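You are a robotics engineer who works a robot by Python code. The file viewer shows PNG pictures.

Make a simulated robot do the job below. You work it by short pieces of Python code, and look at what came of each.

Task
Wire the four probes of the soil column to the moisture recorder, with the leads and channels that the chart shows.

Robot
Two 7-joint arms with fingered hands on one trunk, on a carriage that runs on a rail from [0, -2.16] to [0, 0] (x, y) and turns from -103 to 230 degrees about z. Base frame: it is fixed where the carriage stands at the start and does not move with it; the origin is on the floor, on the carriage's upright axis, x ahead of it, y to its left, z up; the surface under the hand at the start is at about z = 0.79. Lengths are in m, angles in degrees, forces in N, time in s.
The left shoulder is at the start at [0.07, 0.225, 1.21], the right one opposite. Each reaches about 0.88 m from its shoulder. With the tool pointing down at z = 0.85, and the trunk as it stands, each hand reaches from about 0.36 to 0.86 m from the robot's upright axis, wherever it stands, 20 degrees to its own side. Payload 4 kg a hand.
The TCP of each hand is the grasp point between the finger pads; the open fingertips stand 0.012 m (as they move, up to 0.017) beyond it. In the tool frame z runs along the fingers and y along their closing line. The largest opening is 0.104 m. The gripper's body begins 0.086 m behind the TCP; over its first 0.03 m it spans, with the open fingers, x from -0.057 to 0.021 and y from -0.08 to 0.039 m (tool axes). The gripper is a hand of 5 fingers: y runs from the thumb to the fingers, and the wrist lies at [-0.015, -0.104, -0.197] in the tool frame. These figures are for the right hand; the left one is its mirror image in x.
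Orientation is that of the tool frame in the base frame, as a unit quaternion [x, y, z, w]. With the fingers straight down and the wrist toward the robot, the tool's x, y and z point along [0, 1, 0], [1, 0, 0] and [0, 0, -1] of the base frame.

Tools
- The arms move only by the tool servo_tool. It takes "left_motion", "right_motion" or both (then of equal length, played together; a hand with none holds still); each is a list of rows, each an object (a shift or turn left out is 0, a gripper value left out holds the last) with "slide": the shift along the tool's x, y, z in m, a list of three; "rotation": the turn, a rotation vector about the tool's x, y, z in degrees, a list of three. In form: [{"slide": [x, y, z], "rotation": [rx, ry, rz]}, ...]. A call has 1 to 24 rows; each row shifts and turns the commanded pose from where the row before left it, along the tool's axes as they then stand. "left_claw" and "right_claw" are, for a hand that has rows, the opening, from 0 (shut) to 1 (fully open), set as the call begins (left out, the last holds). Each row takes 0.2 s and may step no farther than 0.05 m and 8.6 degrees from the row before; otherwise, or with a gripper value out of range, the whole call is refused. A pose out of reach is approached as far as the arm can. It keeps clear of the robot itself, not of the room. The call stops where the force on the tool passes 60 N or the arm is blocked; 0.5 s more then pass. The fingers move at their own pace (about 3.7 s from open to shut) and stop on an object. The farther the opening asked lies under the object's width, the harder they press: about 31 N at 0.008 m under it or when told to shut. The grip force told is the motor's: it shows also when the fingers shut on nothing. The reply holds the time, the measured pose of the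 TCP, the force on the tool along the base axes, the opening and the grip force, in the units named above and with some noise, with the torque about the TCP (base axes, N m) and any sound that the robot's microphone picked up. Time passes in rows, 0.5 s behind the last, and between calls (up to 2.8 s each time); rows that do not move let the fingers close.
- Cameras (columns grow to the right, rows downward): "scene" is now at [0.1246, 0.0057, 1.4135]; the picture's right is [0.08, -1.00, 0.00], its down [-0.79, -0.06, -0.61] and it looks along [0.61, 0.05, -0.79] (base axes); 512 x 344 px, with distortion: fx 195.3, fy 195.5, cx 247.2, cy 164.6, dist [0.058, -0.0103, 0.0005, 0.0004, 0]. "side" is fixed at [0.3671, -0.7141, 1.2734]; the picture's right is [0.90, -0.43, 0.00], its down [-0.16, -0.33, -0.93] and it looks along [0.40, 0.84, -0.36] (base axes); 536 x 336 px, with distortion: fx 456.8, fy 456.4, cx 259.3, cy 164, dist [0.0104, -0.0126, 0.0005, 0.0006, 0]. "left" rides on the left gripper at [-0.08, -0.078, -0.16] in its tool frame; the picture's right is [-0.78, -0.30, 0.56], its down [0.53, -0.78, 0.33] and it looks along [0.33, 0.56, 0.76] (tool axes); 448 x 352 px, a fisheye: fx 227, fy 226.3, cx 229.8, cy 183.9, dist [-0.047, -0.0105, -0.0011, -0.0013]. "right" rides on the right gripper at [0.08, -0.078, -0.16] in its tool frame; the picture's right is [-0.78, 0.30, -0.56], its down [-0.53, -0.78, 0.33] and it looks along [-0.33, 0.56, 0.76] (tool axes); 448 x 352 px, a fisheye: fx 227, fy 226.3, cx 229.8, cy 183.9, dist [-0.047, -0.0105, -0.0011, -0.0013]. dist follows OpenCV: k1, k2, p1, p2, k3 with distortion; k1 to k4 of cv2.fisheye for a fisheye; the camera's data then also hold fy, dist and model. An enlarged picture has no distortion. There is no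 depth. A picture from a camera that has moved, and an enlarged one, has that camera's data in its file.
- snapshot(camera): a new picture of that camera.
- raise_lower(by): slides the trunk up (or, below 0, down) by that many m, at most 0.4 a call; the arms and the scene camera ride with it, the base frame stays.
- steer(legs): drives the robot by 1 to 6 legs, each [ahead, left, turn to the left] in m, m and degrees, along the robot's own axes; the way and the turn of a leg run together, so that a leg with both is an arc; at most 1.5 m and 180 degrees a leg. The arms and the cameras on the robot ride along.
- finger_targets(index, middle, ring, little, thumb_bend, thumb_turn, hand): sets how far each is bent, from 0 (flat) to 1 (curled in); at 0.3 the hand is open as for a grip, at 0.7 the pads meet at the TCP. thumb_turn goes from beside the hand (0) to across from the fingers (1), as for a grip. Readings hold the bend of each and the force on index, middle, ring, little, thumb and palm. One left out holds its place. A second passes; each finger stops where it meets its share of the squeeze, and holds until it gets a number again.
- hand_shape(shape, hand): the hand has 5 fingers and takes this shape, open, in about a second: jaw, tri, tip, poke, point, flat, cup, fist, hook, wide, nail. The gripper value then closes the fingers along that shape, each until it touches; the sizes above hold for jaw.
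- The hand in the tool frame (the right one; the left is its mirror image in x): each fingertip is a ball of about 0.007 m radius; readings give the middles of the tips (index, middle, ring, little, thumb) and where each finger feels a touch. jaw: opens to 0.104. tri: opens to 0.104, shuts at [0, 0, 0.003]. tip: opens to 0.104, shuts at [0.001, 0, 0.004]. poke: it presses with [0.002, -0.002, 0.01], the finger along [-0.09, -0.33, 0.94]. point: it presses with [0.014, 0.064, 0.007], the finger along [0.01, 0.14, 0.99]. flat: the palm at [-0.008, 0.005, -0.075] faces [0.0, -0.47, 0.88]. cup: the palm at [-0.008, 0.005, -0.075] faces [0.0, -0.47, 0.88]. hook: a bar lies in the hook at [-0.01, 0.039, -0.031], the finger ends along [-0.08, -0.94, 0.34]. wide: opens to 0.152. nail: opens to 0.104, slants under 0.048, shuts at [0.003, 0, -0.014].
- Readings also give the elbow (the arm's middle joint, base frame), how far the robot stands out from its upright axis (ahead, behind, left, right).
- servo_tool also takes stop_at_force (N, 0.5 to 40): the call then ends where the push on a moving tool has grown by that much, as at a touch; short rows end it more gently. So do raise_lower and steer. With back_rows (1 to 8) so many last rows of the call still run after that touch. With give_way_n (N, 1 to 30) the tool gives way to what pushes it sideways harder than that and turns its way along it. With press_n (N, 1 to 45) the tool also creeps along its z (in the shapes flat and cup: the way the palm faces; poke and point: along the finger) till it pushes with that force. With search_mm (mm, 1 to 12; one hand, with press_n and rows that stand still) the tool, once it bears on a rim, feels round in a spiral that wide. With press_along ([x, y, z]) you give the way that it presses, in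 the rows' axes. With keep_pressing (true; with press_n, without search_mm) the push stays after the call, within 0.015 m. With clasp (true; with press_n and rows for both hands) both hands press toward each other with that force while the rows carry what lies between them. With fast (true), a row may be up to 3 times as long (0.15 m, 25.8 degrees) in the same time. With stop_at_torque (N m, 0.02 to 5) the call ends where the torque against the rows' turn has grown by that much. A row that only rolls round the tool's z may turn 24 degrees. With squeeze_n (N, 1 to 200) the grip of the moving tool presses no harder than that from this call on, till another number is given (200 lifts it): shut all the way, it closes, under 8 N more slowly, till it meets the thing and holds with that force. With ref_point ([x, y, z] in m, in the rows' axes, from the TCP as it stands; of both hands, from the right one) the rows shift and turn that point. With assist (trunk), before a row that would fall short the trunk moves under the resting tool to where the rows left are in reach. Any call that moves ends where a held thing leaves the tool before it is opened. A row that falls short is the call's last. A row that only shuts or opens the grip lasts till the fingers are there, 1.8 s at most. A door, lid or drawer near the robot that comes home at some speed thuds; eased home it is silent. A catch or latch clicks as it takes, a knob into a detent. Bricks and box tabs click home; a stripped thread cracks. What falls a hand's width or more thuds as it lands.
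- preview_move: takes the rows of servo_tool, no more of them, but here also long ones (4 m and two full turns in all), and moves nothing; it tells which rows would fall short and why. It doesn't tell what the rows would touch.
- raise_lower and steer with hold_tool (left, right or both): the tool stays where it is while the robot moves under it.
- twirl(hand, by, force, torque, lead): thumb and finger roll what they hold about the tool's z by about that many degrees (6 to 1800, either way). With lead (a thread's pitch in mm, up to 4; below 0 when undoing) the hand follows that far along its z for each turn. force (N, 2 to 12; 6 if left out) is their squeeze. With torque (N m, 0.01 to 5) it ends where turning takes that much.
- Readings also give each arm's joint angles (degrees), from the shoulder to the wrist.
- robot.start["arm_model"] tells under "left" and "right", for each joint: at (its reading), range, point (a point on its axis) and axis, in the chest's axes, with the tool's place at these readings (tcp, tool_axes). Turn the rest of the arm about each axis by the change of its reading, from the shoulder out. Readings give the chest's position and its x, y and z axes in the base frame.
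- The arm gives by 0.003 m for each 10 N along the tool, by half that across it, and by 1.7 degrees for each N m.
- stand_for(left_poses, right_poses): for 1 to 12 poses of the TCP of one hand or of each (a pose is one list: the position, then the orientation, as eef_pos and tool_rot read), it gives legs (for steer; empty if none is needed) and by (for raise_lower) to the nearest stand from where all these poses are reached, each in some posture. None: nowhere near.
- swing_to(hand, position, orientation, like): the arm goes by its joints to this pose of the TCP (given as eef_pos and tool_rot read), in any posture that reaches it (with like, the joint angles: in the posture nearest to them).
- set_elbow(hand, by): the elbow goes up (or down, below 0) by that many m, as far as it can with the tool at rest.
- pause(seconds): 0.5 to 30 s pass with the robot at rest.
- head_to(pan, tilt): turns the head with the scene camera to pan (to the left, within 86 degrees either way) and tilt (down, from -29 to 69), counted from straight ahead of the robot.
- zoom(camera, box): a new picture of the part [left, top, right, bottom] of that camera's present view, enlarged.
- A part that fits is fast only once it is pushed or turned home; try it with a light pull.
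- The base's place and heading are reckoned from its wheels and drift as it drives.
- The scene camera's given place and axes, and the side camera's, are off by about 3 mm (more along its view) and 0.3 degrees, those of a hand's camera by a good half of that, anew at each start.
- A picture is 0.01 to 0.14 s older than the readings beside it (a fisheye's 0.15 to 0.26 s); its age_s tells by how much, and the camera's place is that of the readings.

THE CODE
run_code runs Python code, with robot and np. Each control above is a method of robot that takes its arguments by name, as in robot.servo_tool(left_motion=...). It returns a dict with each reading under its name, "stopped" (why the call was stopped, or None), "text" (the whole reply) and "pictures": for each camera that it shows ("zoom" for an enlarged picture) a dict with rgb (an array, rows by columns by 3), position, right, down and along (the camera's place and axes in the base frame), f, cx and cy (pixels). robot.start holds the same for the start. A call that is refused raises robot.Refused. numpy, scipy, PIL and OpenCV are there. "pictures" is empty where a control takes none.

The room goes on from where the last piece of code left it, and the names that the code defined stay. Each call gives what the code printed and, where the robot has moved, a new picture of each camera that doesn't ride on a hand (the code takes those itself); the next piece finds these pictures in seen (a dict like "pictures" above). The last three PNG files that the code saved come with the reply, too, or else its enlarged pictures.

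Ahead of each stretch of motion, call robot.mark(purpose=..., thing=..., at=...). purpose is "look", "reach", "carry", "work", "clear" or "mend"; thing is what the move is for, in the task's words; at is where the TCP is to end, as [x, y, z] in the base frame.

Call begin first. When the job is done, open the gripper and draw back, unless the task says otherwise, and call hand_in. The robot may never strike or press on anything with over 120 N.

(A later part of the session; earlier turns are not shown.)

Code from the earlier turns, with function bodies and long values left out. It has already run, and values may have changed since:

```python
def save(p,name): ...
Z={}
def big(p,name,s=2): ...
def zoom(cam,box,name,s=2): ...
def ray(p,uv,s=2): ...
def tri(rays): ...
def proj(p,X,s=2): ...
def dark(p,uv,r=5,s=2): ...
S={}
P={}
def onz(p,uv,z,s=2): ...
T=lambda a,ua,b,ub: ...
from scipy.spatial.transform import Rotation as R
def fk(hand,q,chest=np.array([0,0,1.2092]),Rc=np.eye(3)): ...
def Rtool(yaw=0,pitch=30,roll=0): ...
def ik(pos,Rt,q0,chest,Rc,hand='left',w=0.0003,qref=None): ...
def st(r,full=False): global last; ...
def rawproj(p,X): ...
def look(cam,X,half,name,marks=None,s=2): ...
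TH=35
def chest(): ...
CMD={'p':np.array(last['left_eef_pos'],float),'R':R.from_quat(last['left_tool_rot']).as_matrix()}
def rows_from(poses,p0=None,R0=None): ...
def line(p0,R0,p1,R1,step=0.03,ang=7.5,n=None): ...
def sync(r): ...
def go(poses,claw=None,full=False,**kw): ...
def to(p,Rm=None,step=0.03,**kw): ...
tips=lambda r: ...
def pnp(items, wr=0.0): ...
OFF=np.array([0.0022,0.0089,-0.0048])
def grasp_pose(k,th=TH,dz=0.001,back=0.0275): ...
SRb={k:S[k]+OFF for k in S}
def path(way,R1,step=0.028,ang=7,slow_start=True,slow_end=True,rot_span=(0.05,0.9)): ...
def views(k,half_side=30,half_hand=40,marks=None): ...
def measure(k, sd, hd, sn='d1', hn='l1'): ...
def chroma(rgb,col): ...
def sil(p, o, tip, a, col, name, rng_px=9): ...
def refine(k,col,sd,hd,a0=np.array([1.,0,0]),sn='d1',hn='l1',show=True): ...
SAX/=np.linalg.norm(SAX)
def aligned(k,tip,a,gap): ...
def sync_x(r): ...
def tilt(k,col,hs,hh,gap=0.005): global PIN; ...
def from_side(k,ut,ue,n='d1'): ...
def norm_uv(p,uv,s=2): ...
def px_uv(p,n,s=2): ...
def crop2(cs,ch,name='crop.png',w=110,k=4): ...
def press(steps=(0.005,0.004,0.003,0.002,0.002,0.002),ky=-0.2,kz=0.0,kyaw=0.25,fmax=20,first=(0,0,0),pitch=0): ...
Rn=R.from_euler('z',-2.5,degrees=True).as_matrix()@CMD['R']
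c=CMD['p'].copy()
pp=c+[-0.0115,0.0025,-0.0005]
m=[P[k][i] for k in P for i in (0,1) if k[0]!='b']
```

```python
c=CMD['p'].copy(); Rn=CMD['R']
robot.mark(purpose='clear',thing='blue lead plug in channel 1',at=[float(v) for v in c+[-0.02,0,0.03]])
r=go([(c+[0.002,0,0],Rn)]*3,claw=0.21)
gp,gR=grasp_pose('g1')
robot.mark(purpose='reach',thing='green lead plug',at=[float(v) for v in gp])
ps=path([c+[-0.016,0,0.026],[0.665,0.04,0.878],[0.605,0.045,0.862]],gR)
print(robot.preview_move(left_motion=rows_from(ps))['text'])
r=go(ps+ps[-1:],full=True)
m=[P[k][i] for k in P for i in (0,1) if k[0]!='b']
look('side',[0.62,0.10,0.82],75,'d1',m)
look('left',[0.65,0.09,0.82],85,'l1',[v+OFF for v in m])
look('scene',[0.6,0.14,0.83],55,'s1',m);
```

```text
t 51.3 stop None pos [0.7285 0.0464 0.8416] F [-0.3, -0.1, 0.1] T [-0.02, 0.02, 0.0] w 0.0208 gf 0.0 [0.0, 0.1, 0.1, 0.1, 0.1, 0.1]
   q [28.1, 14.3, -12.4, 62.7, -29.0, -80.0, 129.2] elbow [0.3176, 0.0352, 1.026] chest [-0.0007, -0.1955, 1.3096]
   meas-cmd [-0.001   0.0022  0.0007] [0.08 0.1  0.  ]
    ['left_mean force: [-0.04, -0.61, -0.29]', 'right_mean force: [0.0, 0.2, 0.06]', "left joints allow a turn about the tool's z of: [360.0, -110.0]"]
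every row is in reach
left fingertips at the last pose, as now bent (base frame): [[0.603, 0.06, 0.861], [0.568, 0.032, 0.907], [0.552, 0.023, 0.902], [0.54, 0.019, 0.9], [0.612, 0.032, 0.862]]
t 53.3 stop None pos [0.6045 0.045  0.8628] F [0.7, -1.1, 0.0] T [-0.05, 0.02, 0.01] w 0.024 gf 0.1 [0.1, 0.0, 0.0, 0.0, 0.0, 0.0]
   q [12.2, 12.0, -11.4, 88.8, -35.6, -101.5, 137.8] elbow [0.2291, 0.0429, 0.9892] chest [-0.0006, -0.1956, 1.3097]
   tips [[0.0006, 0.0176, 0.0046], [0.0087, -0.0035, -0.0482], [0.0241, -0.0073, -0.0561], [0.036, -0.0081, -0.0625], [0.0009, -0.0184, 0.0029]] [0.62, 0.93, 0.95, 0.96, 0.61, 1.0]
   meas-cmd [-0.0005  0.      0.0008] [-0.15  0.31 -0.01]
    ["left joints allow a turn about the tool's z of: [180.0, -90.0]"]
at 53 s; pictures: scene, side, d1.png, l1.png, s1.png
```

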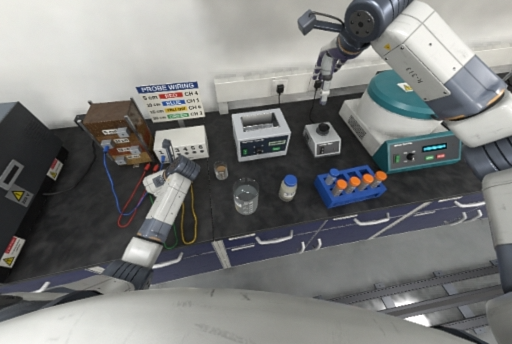

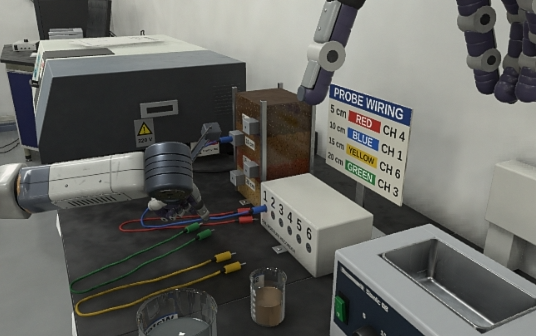

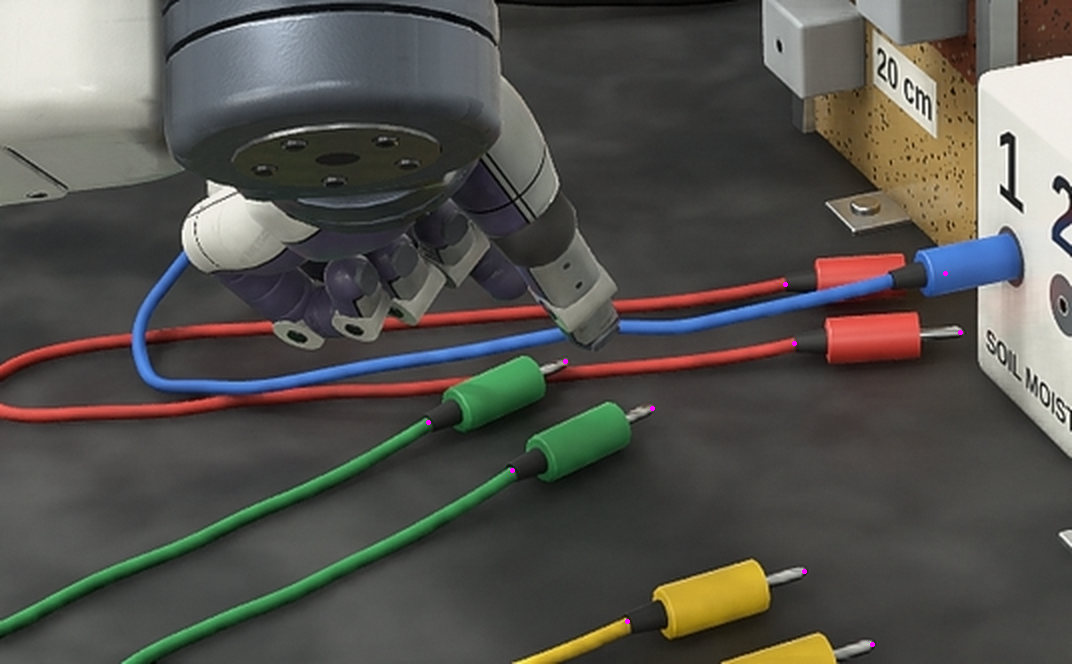

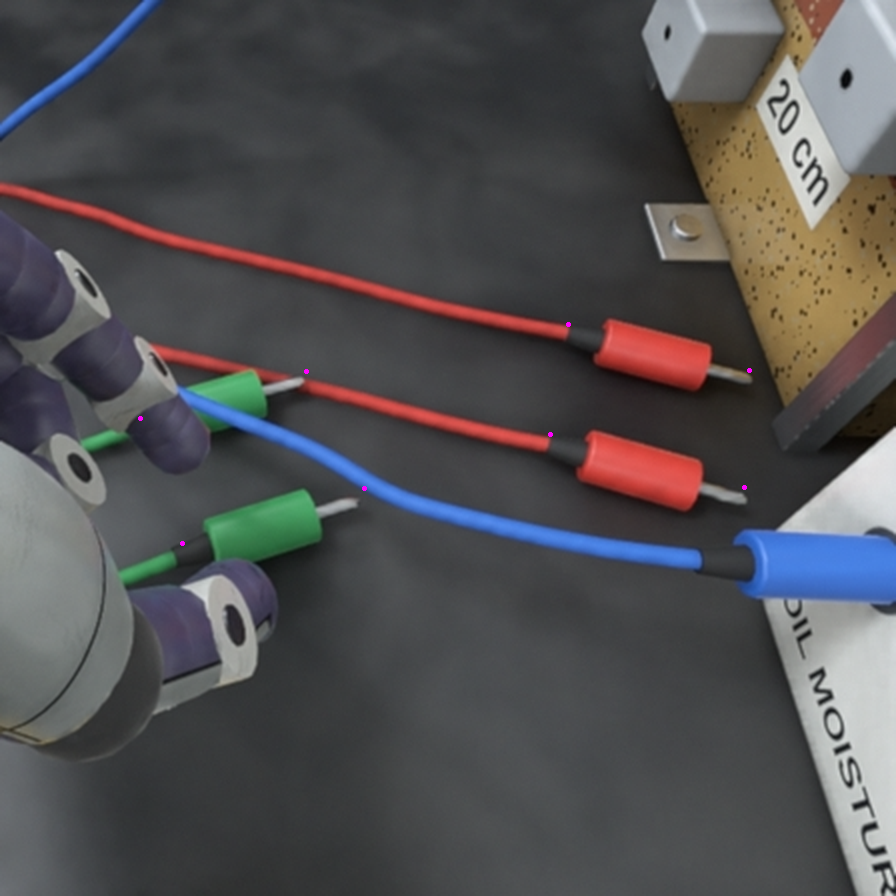

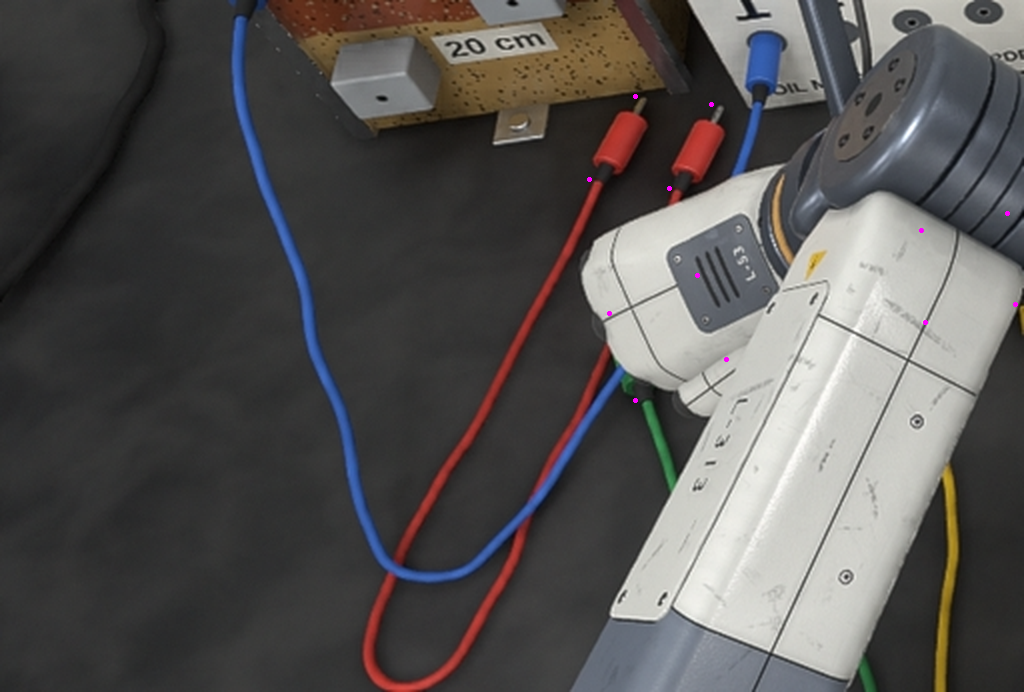

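```python
it=[('l1',dark(Z['l1'],(667,33),6),S['p20']),('l1',dark(Z['l1'],(846,78),7),S['p15']),
('l1',(752,380),P['r1'][0]),('l1',(568,333),P['r1'][1]),('l1',(746,499),P['r2'][0]),('l1',(550,444),P['r2'][1]),
('l1',(304,381),P['g1'][0]),('l1',(358,501),P['g2'][0]),('l1',(173,557),P['g2'][1])]
t,rv,res=pnp(it); print(t,rv,np.abs(res).max())
t,rv,res=pnp(it,10); print(t,rv,np.abs(res).max()); OFFH=t
def dense(pl,n=40):
    pl=np.array(pl,float); return np.concatenate([np.linspace(pl[i],pl[i+1],n) for i in range(len(pl)-1)])
def curve(na,pa,oa,nb,pb,ob):
    B=[ray(Z[nb],u) for u in dense(pb)]; out=[]
    for u in pa:
        o,d=ray(Z[na],u); best=min(((tri([(o-oa,d),(o2-ob,d2)])) for o2,d2 in B),key=lambda t:np.linalg.norm(t[1][0]))
        out.append(best[0]); print(best[0].round(3),np.linalg.norm(best[1][0]).round(4))
    return out
sidepl=[(892,279),(800,299),(700,324),(660,328),(620,326),(550,336),(450,355),(350,372),(250,386),(180,386),(150,372),(139,340),(150,300),(186,258)]
curve('l1',[(700,560),(600,548),(500,527),(400,497),(350,471),(300,445),(240,420),(185,396)],OFFH,'d1',sidepl[:9],0)
o1=onz(Z['s1'],(598,181),0.803)-P['r1'][1]; print(o1)
curve('s1',[(620,372),(570,450),(520,520),(460,572)],o1,'d1',sidepl[:11],0);
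```

```text
[ 0.0004  0.004  -0.0028] [ 0.2724 -0.1016 -0.2248] 0.0006523142046192323
[ 0.0005  0.0041 -0.0026] [ 0.      0.     -0.0001] 0.0007013087690974761
[0.706 0.04  0.846] 0.0
[0.687 0.043 0.845] 0.0
[0.668 0.049 0.841] 0.0
[0.648 0.059 0.836] 0.0
[0.637 0.066 0.835] 0.0001
[0.626 0.074 0.833] 0.0001
[0.612 0.083 0.829] 0.0
[0.598 0.092 0.824] 0.0
[-0.0014 -0.0039 -0.    ]
[0.588 0.098 0.821] 0.0001
[0.559 0.119 0.811] 0.0
[0.534 0.139 0.804] 0.0001
[0.517 0.161 0.802] 0.0004
at 53 s; pictures: none, as the robot has not moved
```

```python
OFF0=OFF.copy()
def set_off(o):
    global OFF,SRb
    OFF=np.array(o,float); SRb={k:S[k]+OFF for k in S}
set_off([0.0005,0.0045,-0.0035])
gp,gR=grasp_pose('g1',back=0.028); gR=Rtool(18,TH,-2); ax=np.array([np.cos(np.radians(18.7)),np.sin(np.radians(18.7)),0])
gp=gp+[0,-0.001,0]; print(gp)
Rm=Rtool(15,TH,-2)
ps=[(np.array([0.588,0.052,0.852]),Rtool(17,TH,-1)),(np.array([0.569,0.066,0.838]),Rm),(gp-0.05*ax+[0,-0.004,0.02],Rm),(gp-0.05*ax+[0,0,0.007],Rm),(gp-0.036*ax+[0,0,0.004],Rm),(gp-0.022*ax+[0,0,0.004],Rtool(16.5,TH,-2)),(gp-0.008*ax+[0,0,0.004],gR),(gp+[0,0,0.003],gR),(gp+[0,0,0.003],gR)]
print(robot.preview_move(left_motion=rows_from(ps))['text'])
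r=go(ps,claw=0.21,stop_at_force=5,full=True)
look('side',gp-OFF,45,'d1')
look('left',gp,50,'l1');
```

```text
[0.6024 0.1047 0.8033]
every row is in reach
left fingertips at the last pose, as now bent (base frame): [[0.599, 0.124, 0.804], [0.571, 0.093, 0.843], [0.554, 0.084, 0.84], [0.543, 0.079, 0.838], [0.61, 0.088, 0.806]]
t 59.2 stop None pos [0.6021 0.1066 0.8069] F [-0.1, -0.4, 0.3] T [0.01, 0.03, 0.02] w 0.024 gf 0.0 [0.0, 0.0, 0.1, 0.0, 0.1, 0.0]
   q [7.5, 15.9, -6.2, 83.5, -30.8, -89.1, 140.6] elbow [0.2117, 0.0758, 0.9866] chest [-0.0003, -0.1955, 1.3097]
   tips [[0.0006, 0.0176, 0.0046], [0.0087, -0.0035, -0.0482], [0.0241, -0.0073, -0.0561], [0.036, -0.0081, -0.0625], [0.0009, -0.0184, 0.0029]] [0.62, 0.93, 0.95, 0.96, 0.61, 1.0]
   meas-cmd [-0.0003  0.0019  0.0006] [-0.24  0.28  0.01]
    ["left joints allow a turn about the tool's z of: [360.0, -200.0]"]
at 59 s; pictures: scene, side, d1.png, l1.png
```

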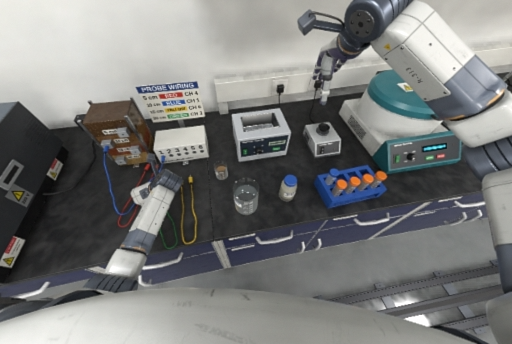

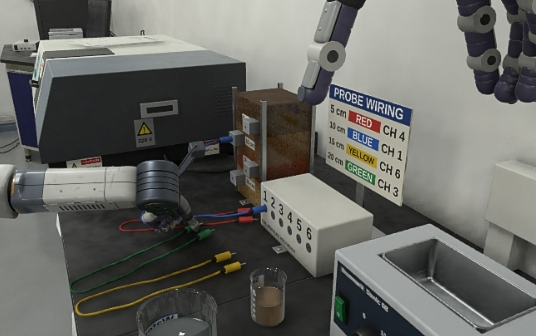

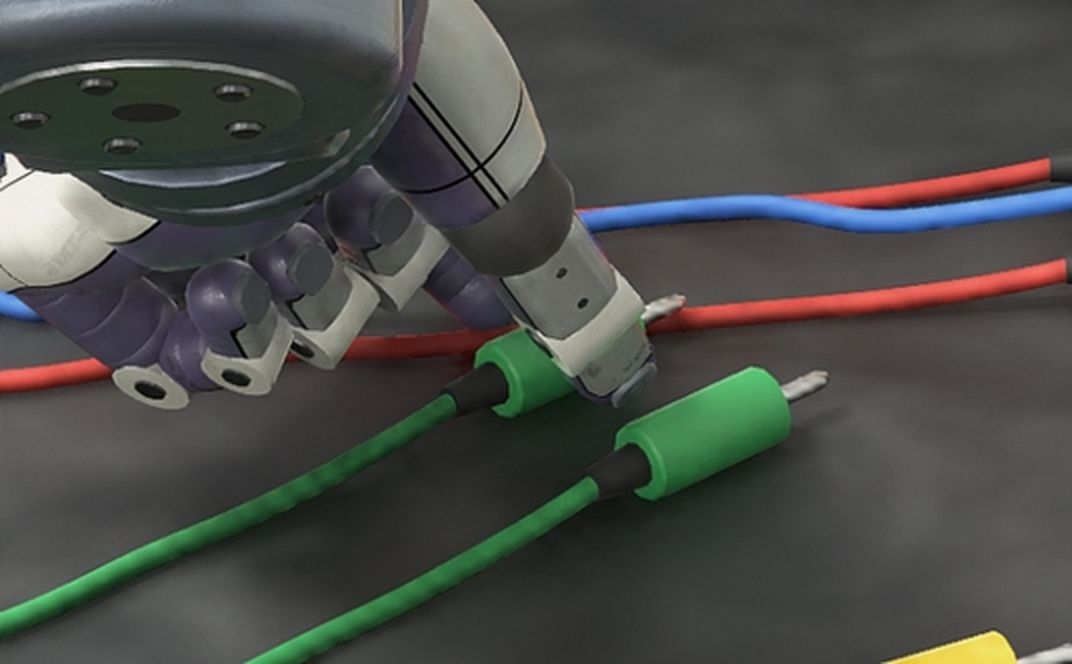

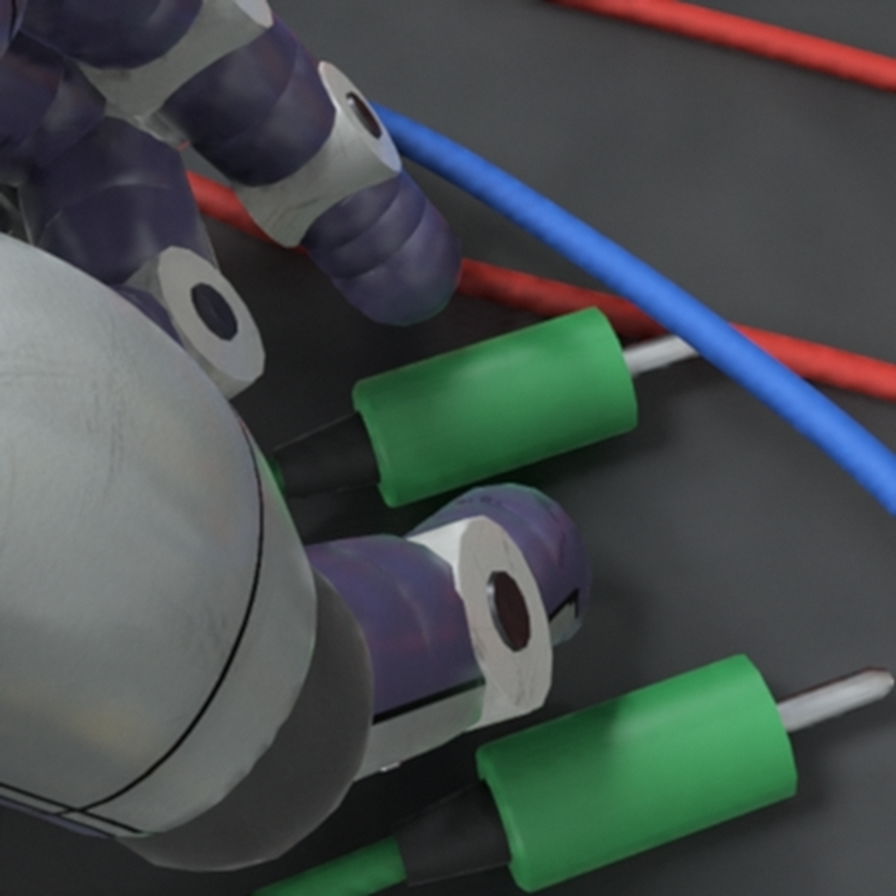

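```python
g2=gp+0.002*ax+[0,0,-0.0028]
r=go([(gp+0.001*ax,gR),(g2,gR)],claw=0.17)
r=go([(g2,gR)]*3,claw=0,squeeze_n=12,full=True)
look('side',gp-OFF,30,'d1')
look('left',gp,40,'l1');
```

```text
t 60.2 stop None pos [0.6038 0.1059 0.804 ] F [0.3, 0.9, 1.4] T [0.0, 0.01, -0.01] w 0.0182 gf 8.2 [6.7, 0.0, 0.1, 0.0, 6.2, 0.1]
   q [7.9, 16.5, -7.2, 82.3, -30.1, -88.7, 141.7] elbow [0.2134, 0.0765, 0.9887] chest [-0.0008, -0.1957, 1.3093]
   meas-cmd [-0.0005  0.0006  0.0035] [-0.24  0.28  0.01]
    ['left_touch: [[-0.0001, 0.0074, 0.0036], -, -, -, [0.0007, -0.0061, 0.0026]]', "left joints allow a turn about the tool's z of: [160.0, -200.0]"]
t 61.3 stop None pos [0.6041 0.1063 0.8032] F [-0.1, 0.6, 3.4] T [-0.02, 0.02, -0.02] w 0.0139 gf 7.7 [4.3, 0.1, 0.1, 0.0, 3.9, 0.1]
   q [7.9, 16.5, -7.2, 82.4, -30.1, -88.8, 141.7] elbow [0.2134, 0.0765, 0.9887] chest [-0.001, -0.1958, 1.3093]
   tips [[-0.0003, 0.0112, 0.0024], [0.0079, -0.003, -0.055], [0.0256, -0.006, -0.0634], [0.0368, -0.0065, -0.0677], [-0.0013, -0.0105, 0.0017]] [0.67, 0.98, 1.0, 1.0, 0.66, 1.0]
   meas-cmd [-0.0002  0.001   0.0027] [-0.13  0.3   0.04]
    ['left_mean force: [-0.56, -0.08, 2.97]', 'left_touch: [[0.0005, 0.0071, 0.0041], -, -, -, [0.0008, -0.0062, 0.0038]]', 'right_mean force: [0.36, 0.03, -0.07]', "left joints allow a turn about the tool's z of: [160.0, -200.0]"]
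at 61 s; pictures: scene, side, d1.png, l1.png
```

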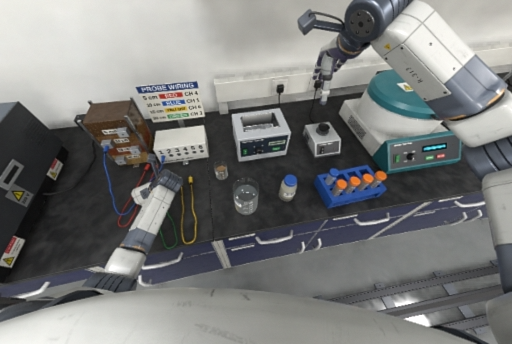

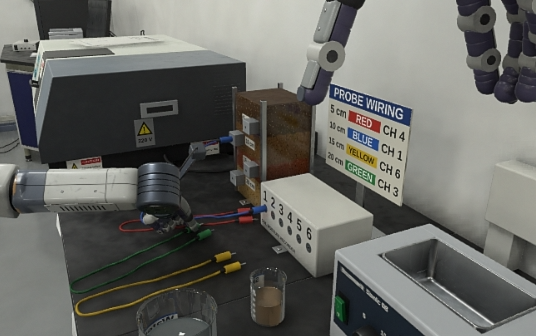

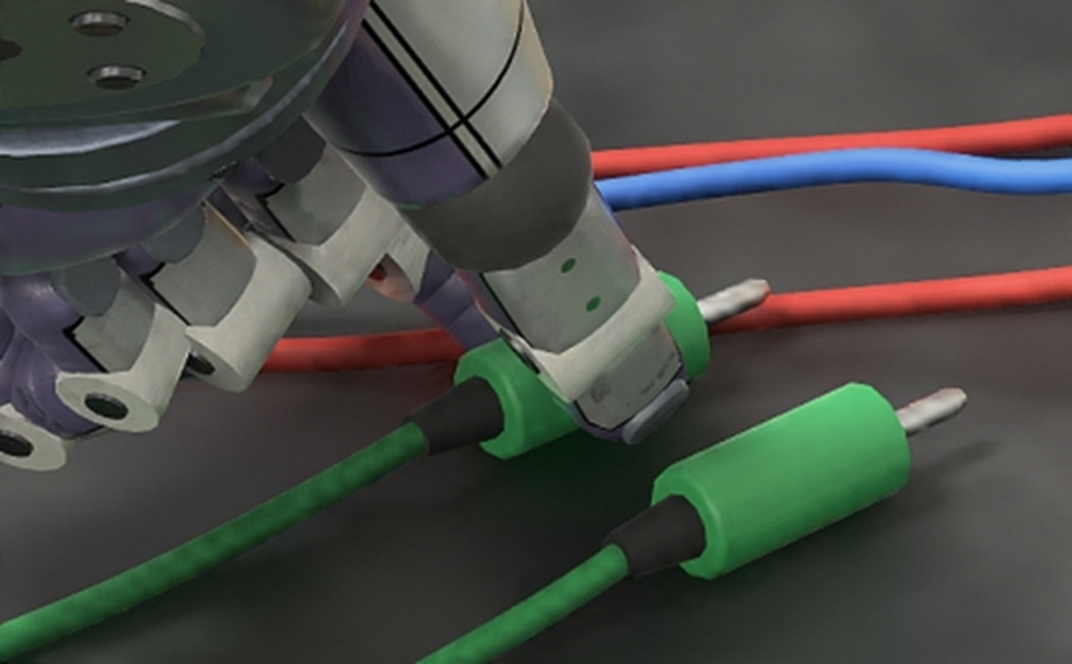

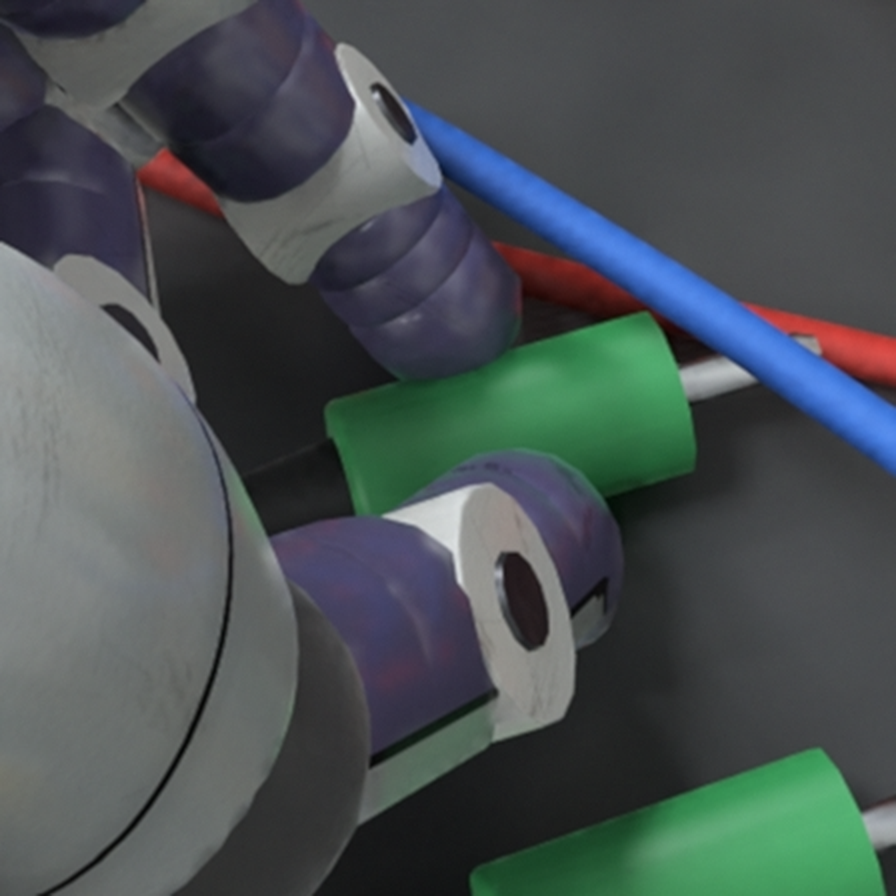

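```python
robot.mark(purpose='mend',thing='green lead plug',at=[float(v) for v in g2])
lat=np.array([-ax[1],ax[0],0]); g3=g2-0.0015*lat+[0,0,-0.002]
r=go([(g2-0.0015*lat,gR)]*2+[(g3,gR)]*2,claw=0.19,full=True)
look('left',gp,40,'l1');
```

```text
t 62.6 stop None pos [0.6037 0.1042 0.8024] F [-0.3, -2.7, 4.1] T [0.04, 0.04, 0.04] w 0.0208 gf 0.1 [4.2, 0.0, 0.1, 0.0, 0.1, 0.0]
   q [8.1, 16.3, -7.4, 81.8, -30.4, -88.5, 142.0] elbow [0.2131, 0.0735, 0.9883] chest [-0.0009, -0.1957, 1.3095]
   tips [[-0.0001, 0.0151, 0.0041], [0.0085, -0.0044, -0.0476], [0.0244, -0.007, -0.0547], [0.0363, -0.0075, -0.0622], [-0.0006, -0.0181, 0.0031]] [0.63, 0.93, 0.95, 0.96, 0.62, 1.0]
   meas-cmd [-0.0011  0.0003  0.0039] [-0.04 -0.06 -0.06]
    ['left_touch: [[0.0049, 0.0159, 0.0103], -, -, -, -]', "left joints allow a turn about the tool's z of: [160.0, -200.0]"]
at 63 s; pictures: scene, side, l1.png
```

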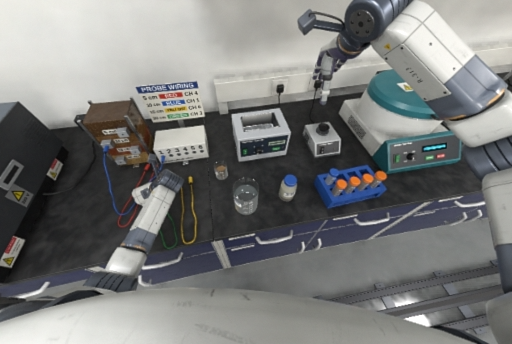

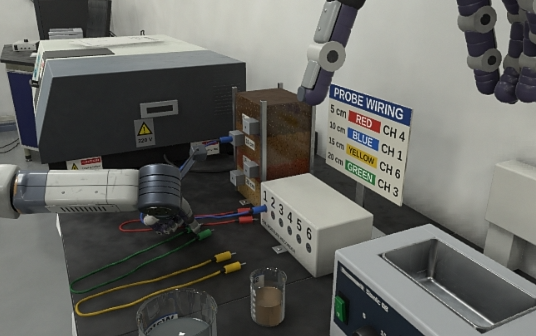

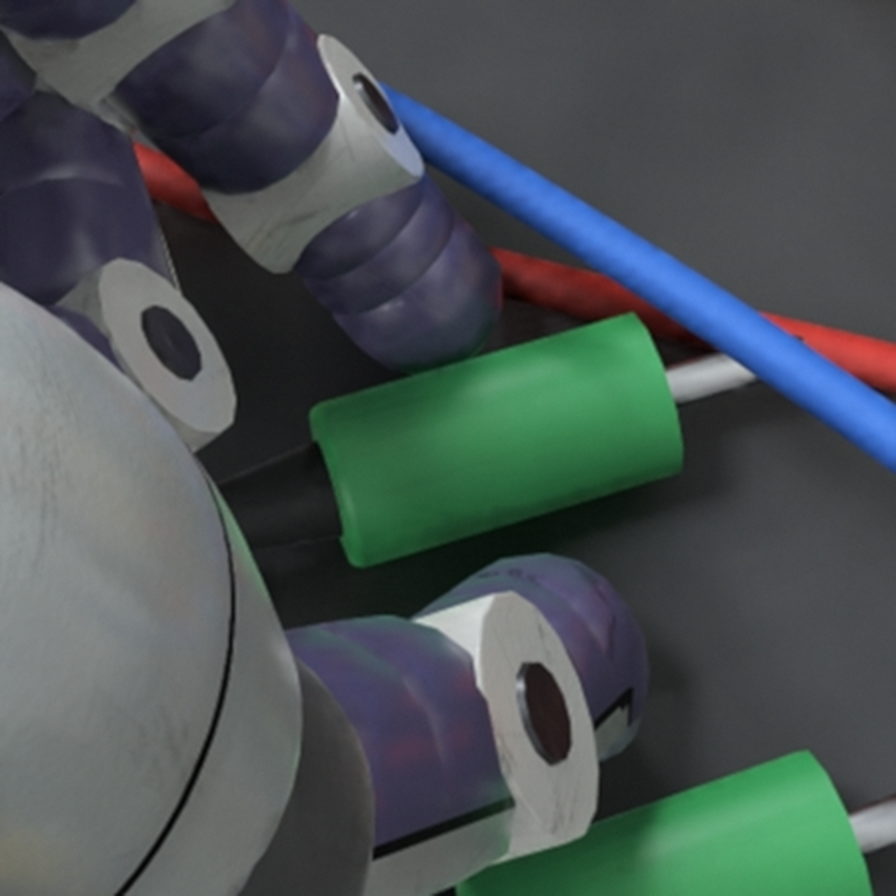

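```python
gR=Rtool(18,TH,-0.5); g4=g3+0.001*lat+[0,0,0.0003]
r=go([(g4,gR)])
r=go([(g4,gR)]*3,claw=0,squeeze_n=12,full=True)
look('side',gp-OFF,30,'d1')
look('left',gp,40,'l1');
```

```text
t 63.1 stop None pos [0.6036 0.1042 0.8024] F [0.0, -1.4, 4.2] T [-0.02, -0.01, -0.03] w 0.0219 gf 0.0 [2.4, 0.0, 0.0, 0.1, 2.5, 0.1]
   q [8.4, 16.2, -8.1, 81.1, -31.5, -89.0, 142.1] elbow [0.2174, 0.0753, 0.9875] chest [-0.0011, -0.1958, 1.3095]
   meas-cmd [-0.0009 -0.0007  0.0036] [-0.04 -0.04 -0.2 ]
    ['left_touch: [[0.0047, 0.0175, 0.0112], -, -, -, [0.0061, -0.0201, 0.0099]]', "left joints allow a turn about the tool's z of: [360.0, -200.0]"]
t 64.4 stop None pos [0.6041 0.1054 0.801 ] F [0.0, 0.3, 3.2] T [0.0, 0.01, 0.01] w 0.0148 gf 11.9 [9.4, 0.1, 0.1, 0.0, 9.6, 0.1]
   q [8.5, 16.2, -8.1, 80.9, -31.6, -89.0, 142.1] elbow [0.2174, 0.0753, 0.9875] chest [-0.0008, -0.1953, 1.3095]
   tips [[-0.0011, 0.0102, 0.003], [0.008, -0.0036, -0.0563], [0.0237, -0.0065, -0.0632], [0.0368, -0.0077, -0.069], [-0.0015, -0.0113, 0.0017]] [0.67, 0.99, 1.0, 1.0, 0.65, 1.0]
   meas-cmd [-0.0004  0.0005  0.0022] [ 0.01  0.08 -0.05]
    ['left_mean force: [-0.06, -0.49, 3.07]', 'left_touch: [[-0.0001, 0.0074, 0.0042], -, -, -, [-0.0002, -0.0073, 0.0031]]', 'right_mean force: [0.23, -0.16, 0.08]', "left joints allow a turn about the tool's z of: [360.0, -200.0]"]
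at 64 s; pictures: scene, side, d1.png, l1.png
```

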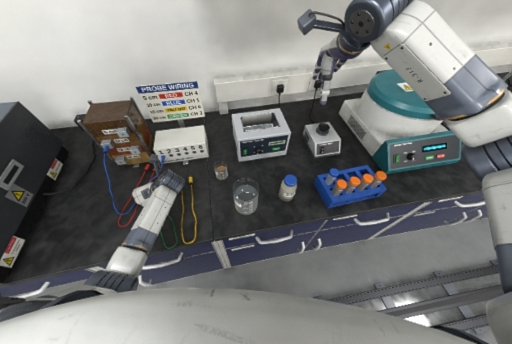

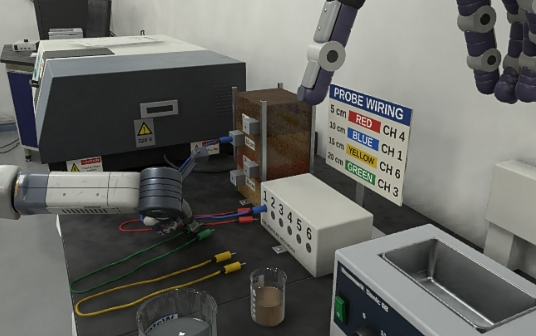

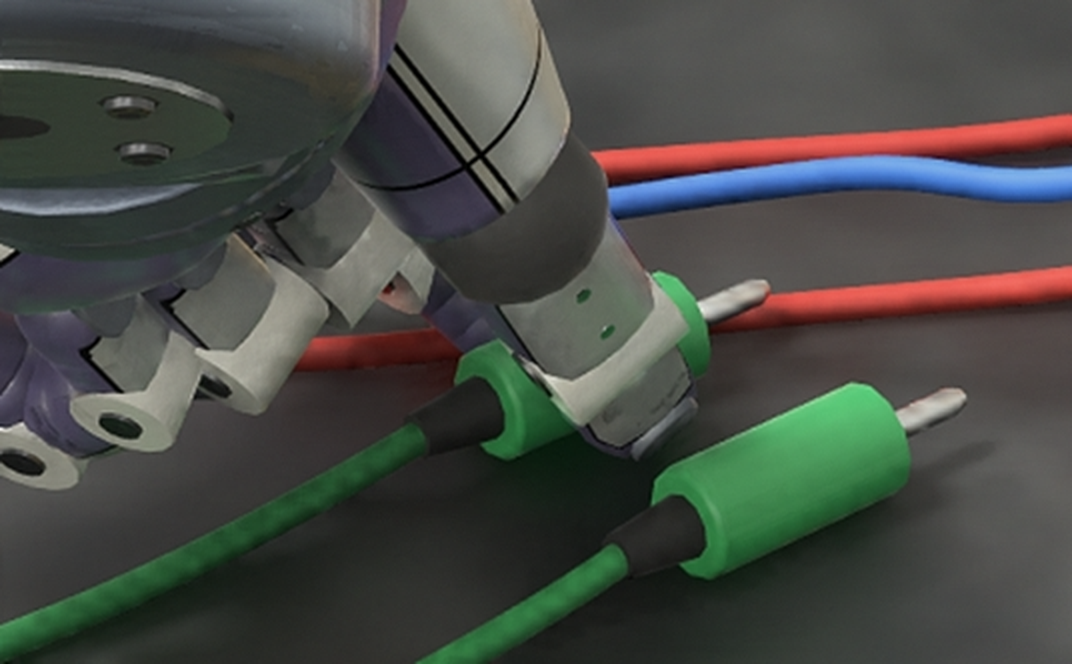

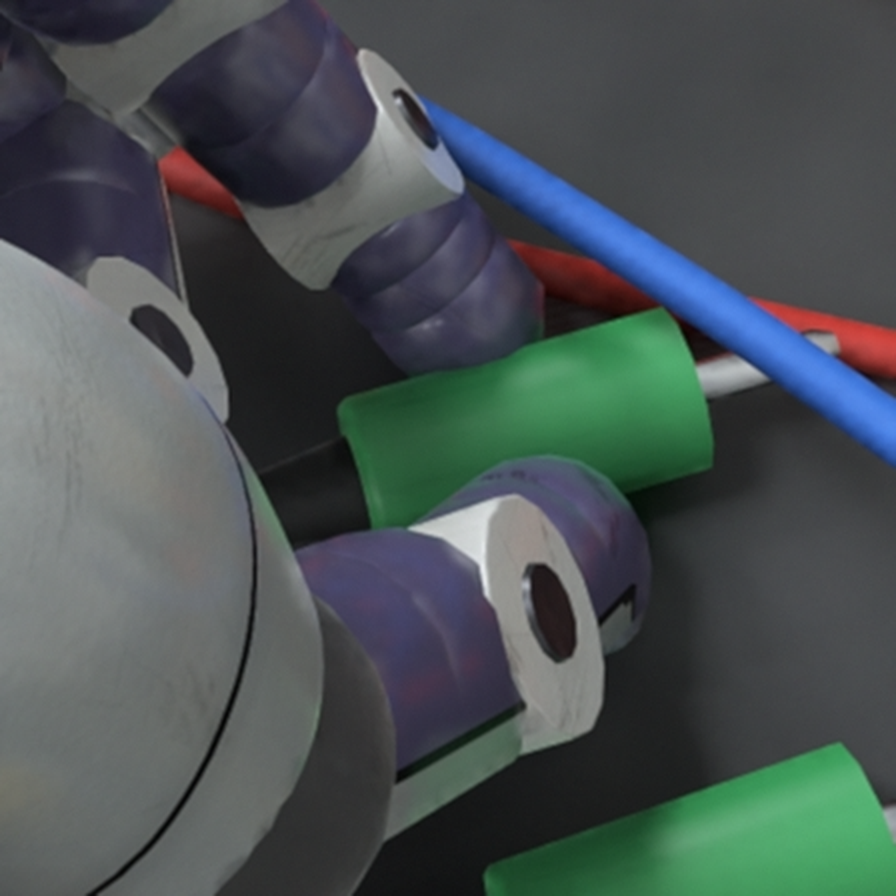

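```python
cam=CMD['p']+CMD['R']@[-0.08,-0.078,-0.16]-OFF
mk=[cam,cam+0.01*ax,cam+0.02*ax,cam+0.03*ax,cam+[0,0,-0.02]]
look('side',cam,45,'d2',mk); look('scene',cam,35,'s2',mk);
```

```text
at 64 s; pictures: d2.png, s2.png
```

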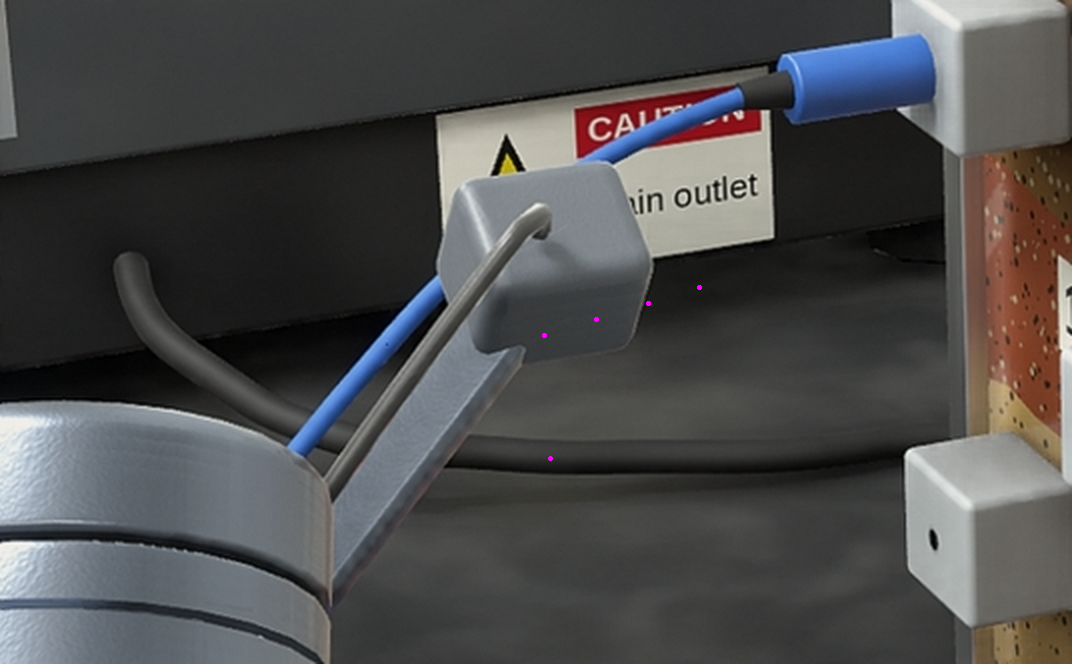

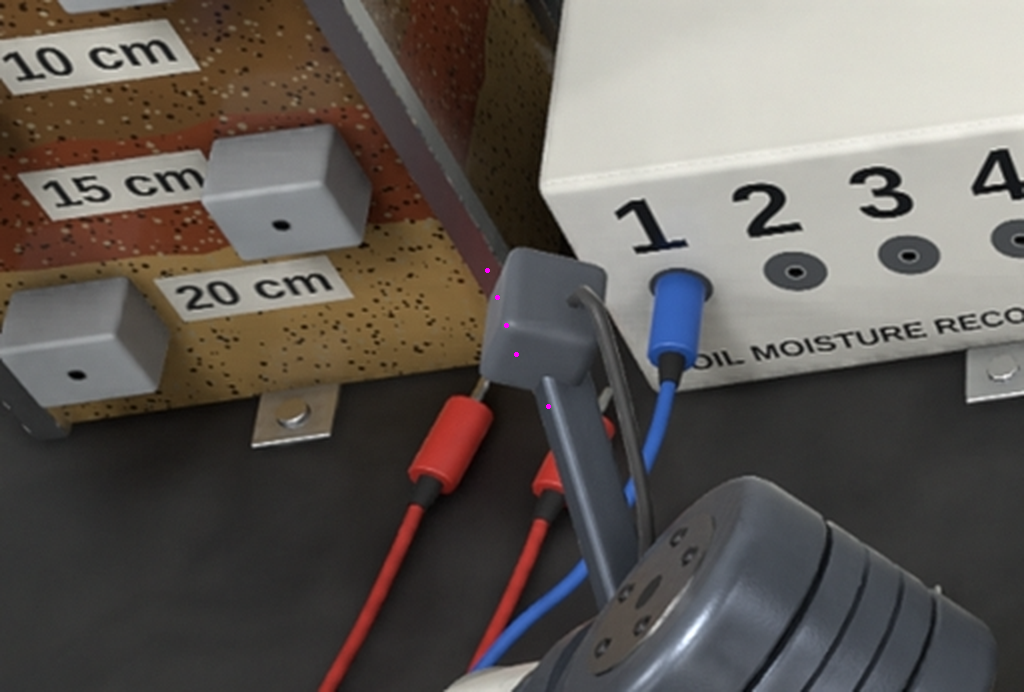

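```python
set_off([0.003,0.008,-0.0035])
TIP0=np.array([-0.0225,0.0005,0.021])
Ri=Rtool(0.2,TH,8); pre=SRb['p20']-[0.008,0,0]-Ri@TIP0
robot.mark(purpose='carry',thing='green lead plug to the 20 cm probe',at=[float(x) for x in pre])
ps=path([[0.599,0.101,0.815],[0.580,0.082,0.832],[0.583,0.084,0.864],[0.64,0.13,0.872],[0.692,0.185,0.855],pre],Ri,rot_span=(0.2,0.85))
print(len(ps),robot.preview_move(left_motion=rows_from(ps))['text'][:100])
r=go(ps+ps[-1:]*2,full=True)
views('p20',marks=[SRb['p20'],CMD['p']+Ri@TIP0])
```

```text
13 every row is in reach
left fingertips at the last pose, as now bent (base frame): [[0.71, 0.231, 0.8
t 67.6 stop None pos [0.7072 0.2204 0.8468] F [-0.5, -0.2, -0.2] T [0.0, 0.0, 0.04] w 0.0086 gf 5.4 [4.4, 0.0, 0.0, 0.1, 4.5, 0.0]
   q [16.0, 30.7, -6.9, 69.0, -23.5, -67.9, 124.6] elbow [0.2693, 0.1453, 1.0326] chest [-0.0006, -0.1949, 1.3091]
   tips [[-0.0009, 0.0116, 0.0041], [0.0082, -0.0022, -0.0576], [0.0249, -0.0039, -0.0652], [0.0371, -0.0067, -0.0701], [-0.0005, -0.0116, 0.0029]] [0.66, 1.0, 1.0, 1.0, 0.67, 1.0]
   meas-cmd [-0.      0.0015  0.0005] [-0.02  0.11  0.04]
    ['left_mean force: [0.04, -0.31, -0.44]', 'left_touch: [[0.0015, 0.0064, 0.0049], -, -, -, [0.0008, -0.0059, 0.0045]]', 'right_mean force: [0.28, -0.15, 0.24]', "left joints allow a turn about the tool's z of: [90.0, -140.0]"]
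at 68 s; pictures: scene, side, d1.png, l1.png
```

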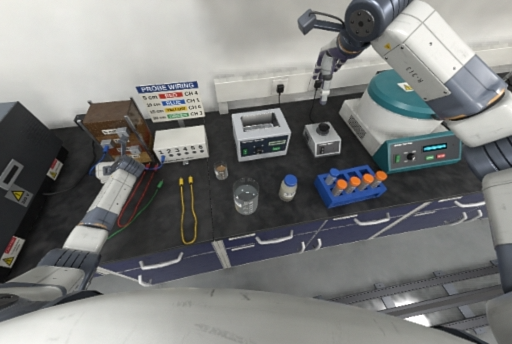

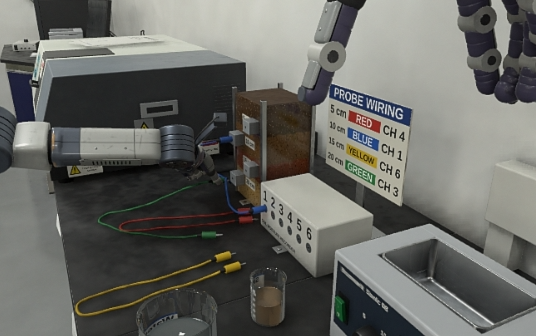

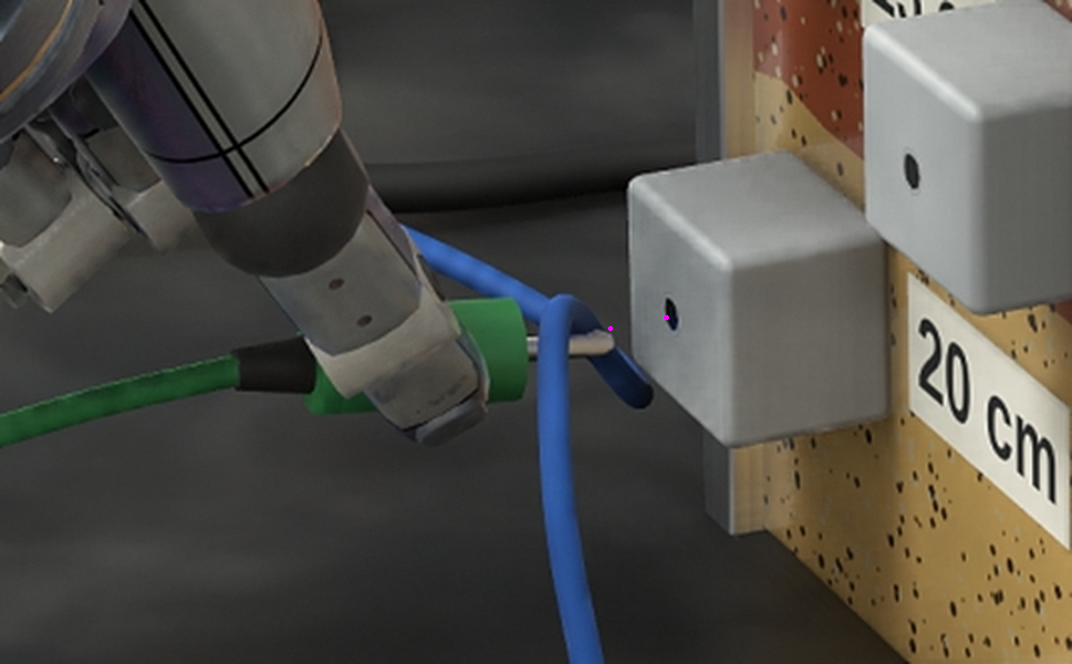

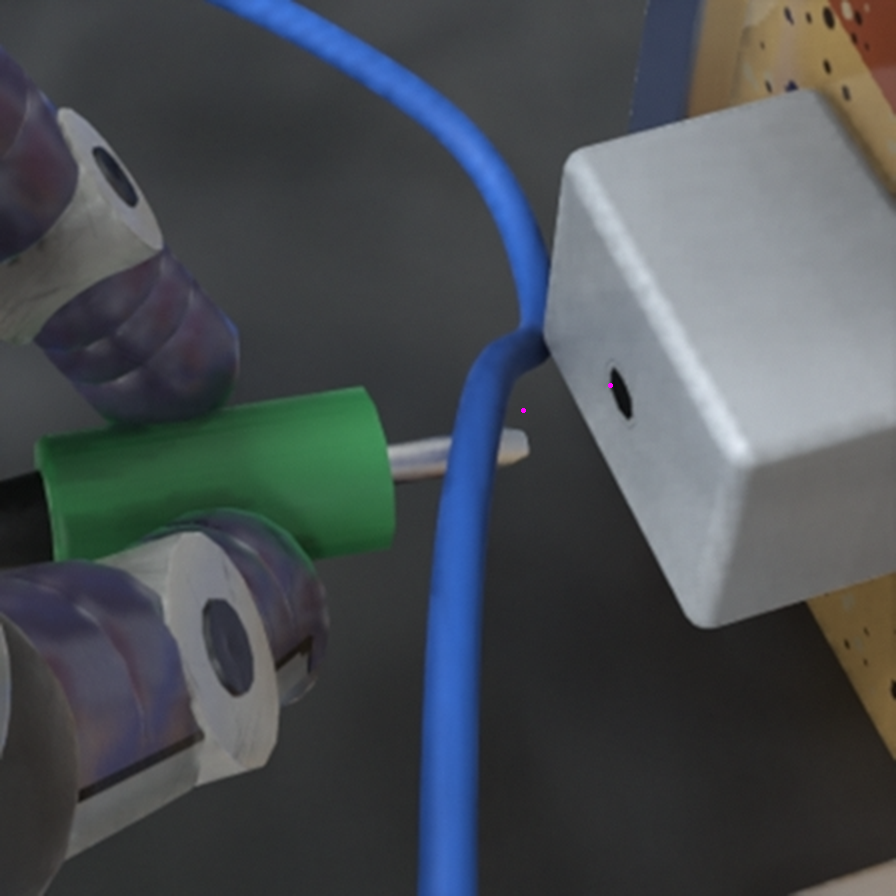

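```python
look('side',[0.66,0.16,0.86],75,'d2')
look('left',[0.70,0.21,0.85],125,'l2')
look('scene',[0.64,0.17,0.85],55,'s2');
```

```text
at 68 s; pictures: d2.png, l2.png, s2.png
```

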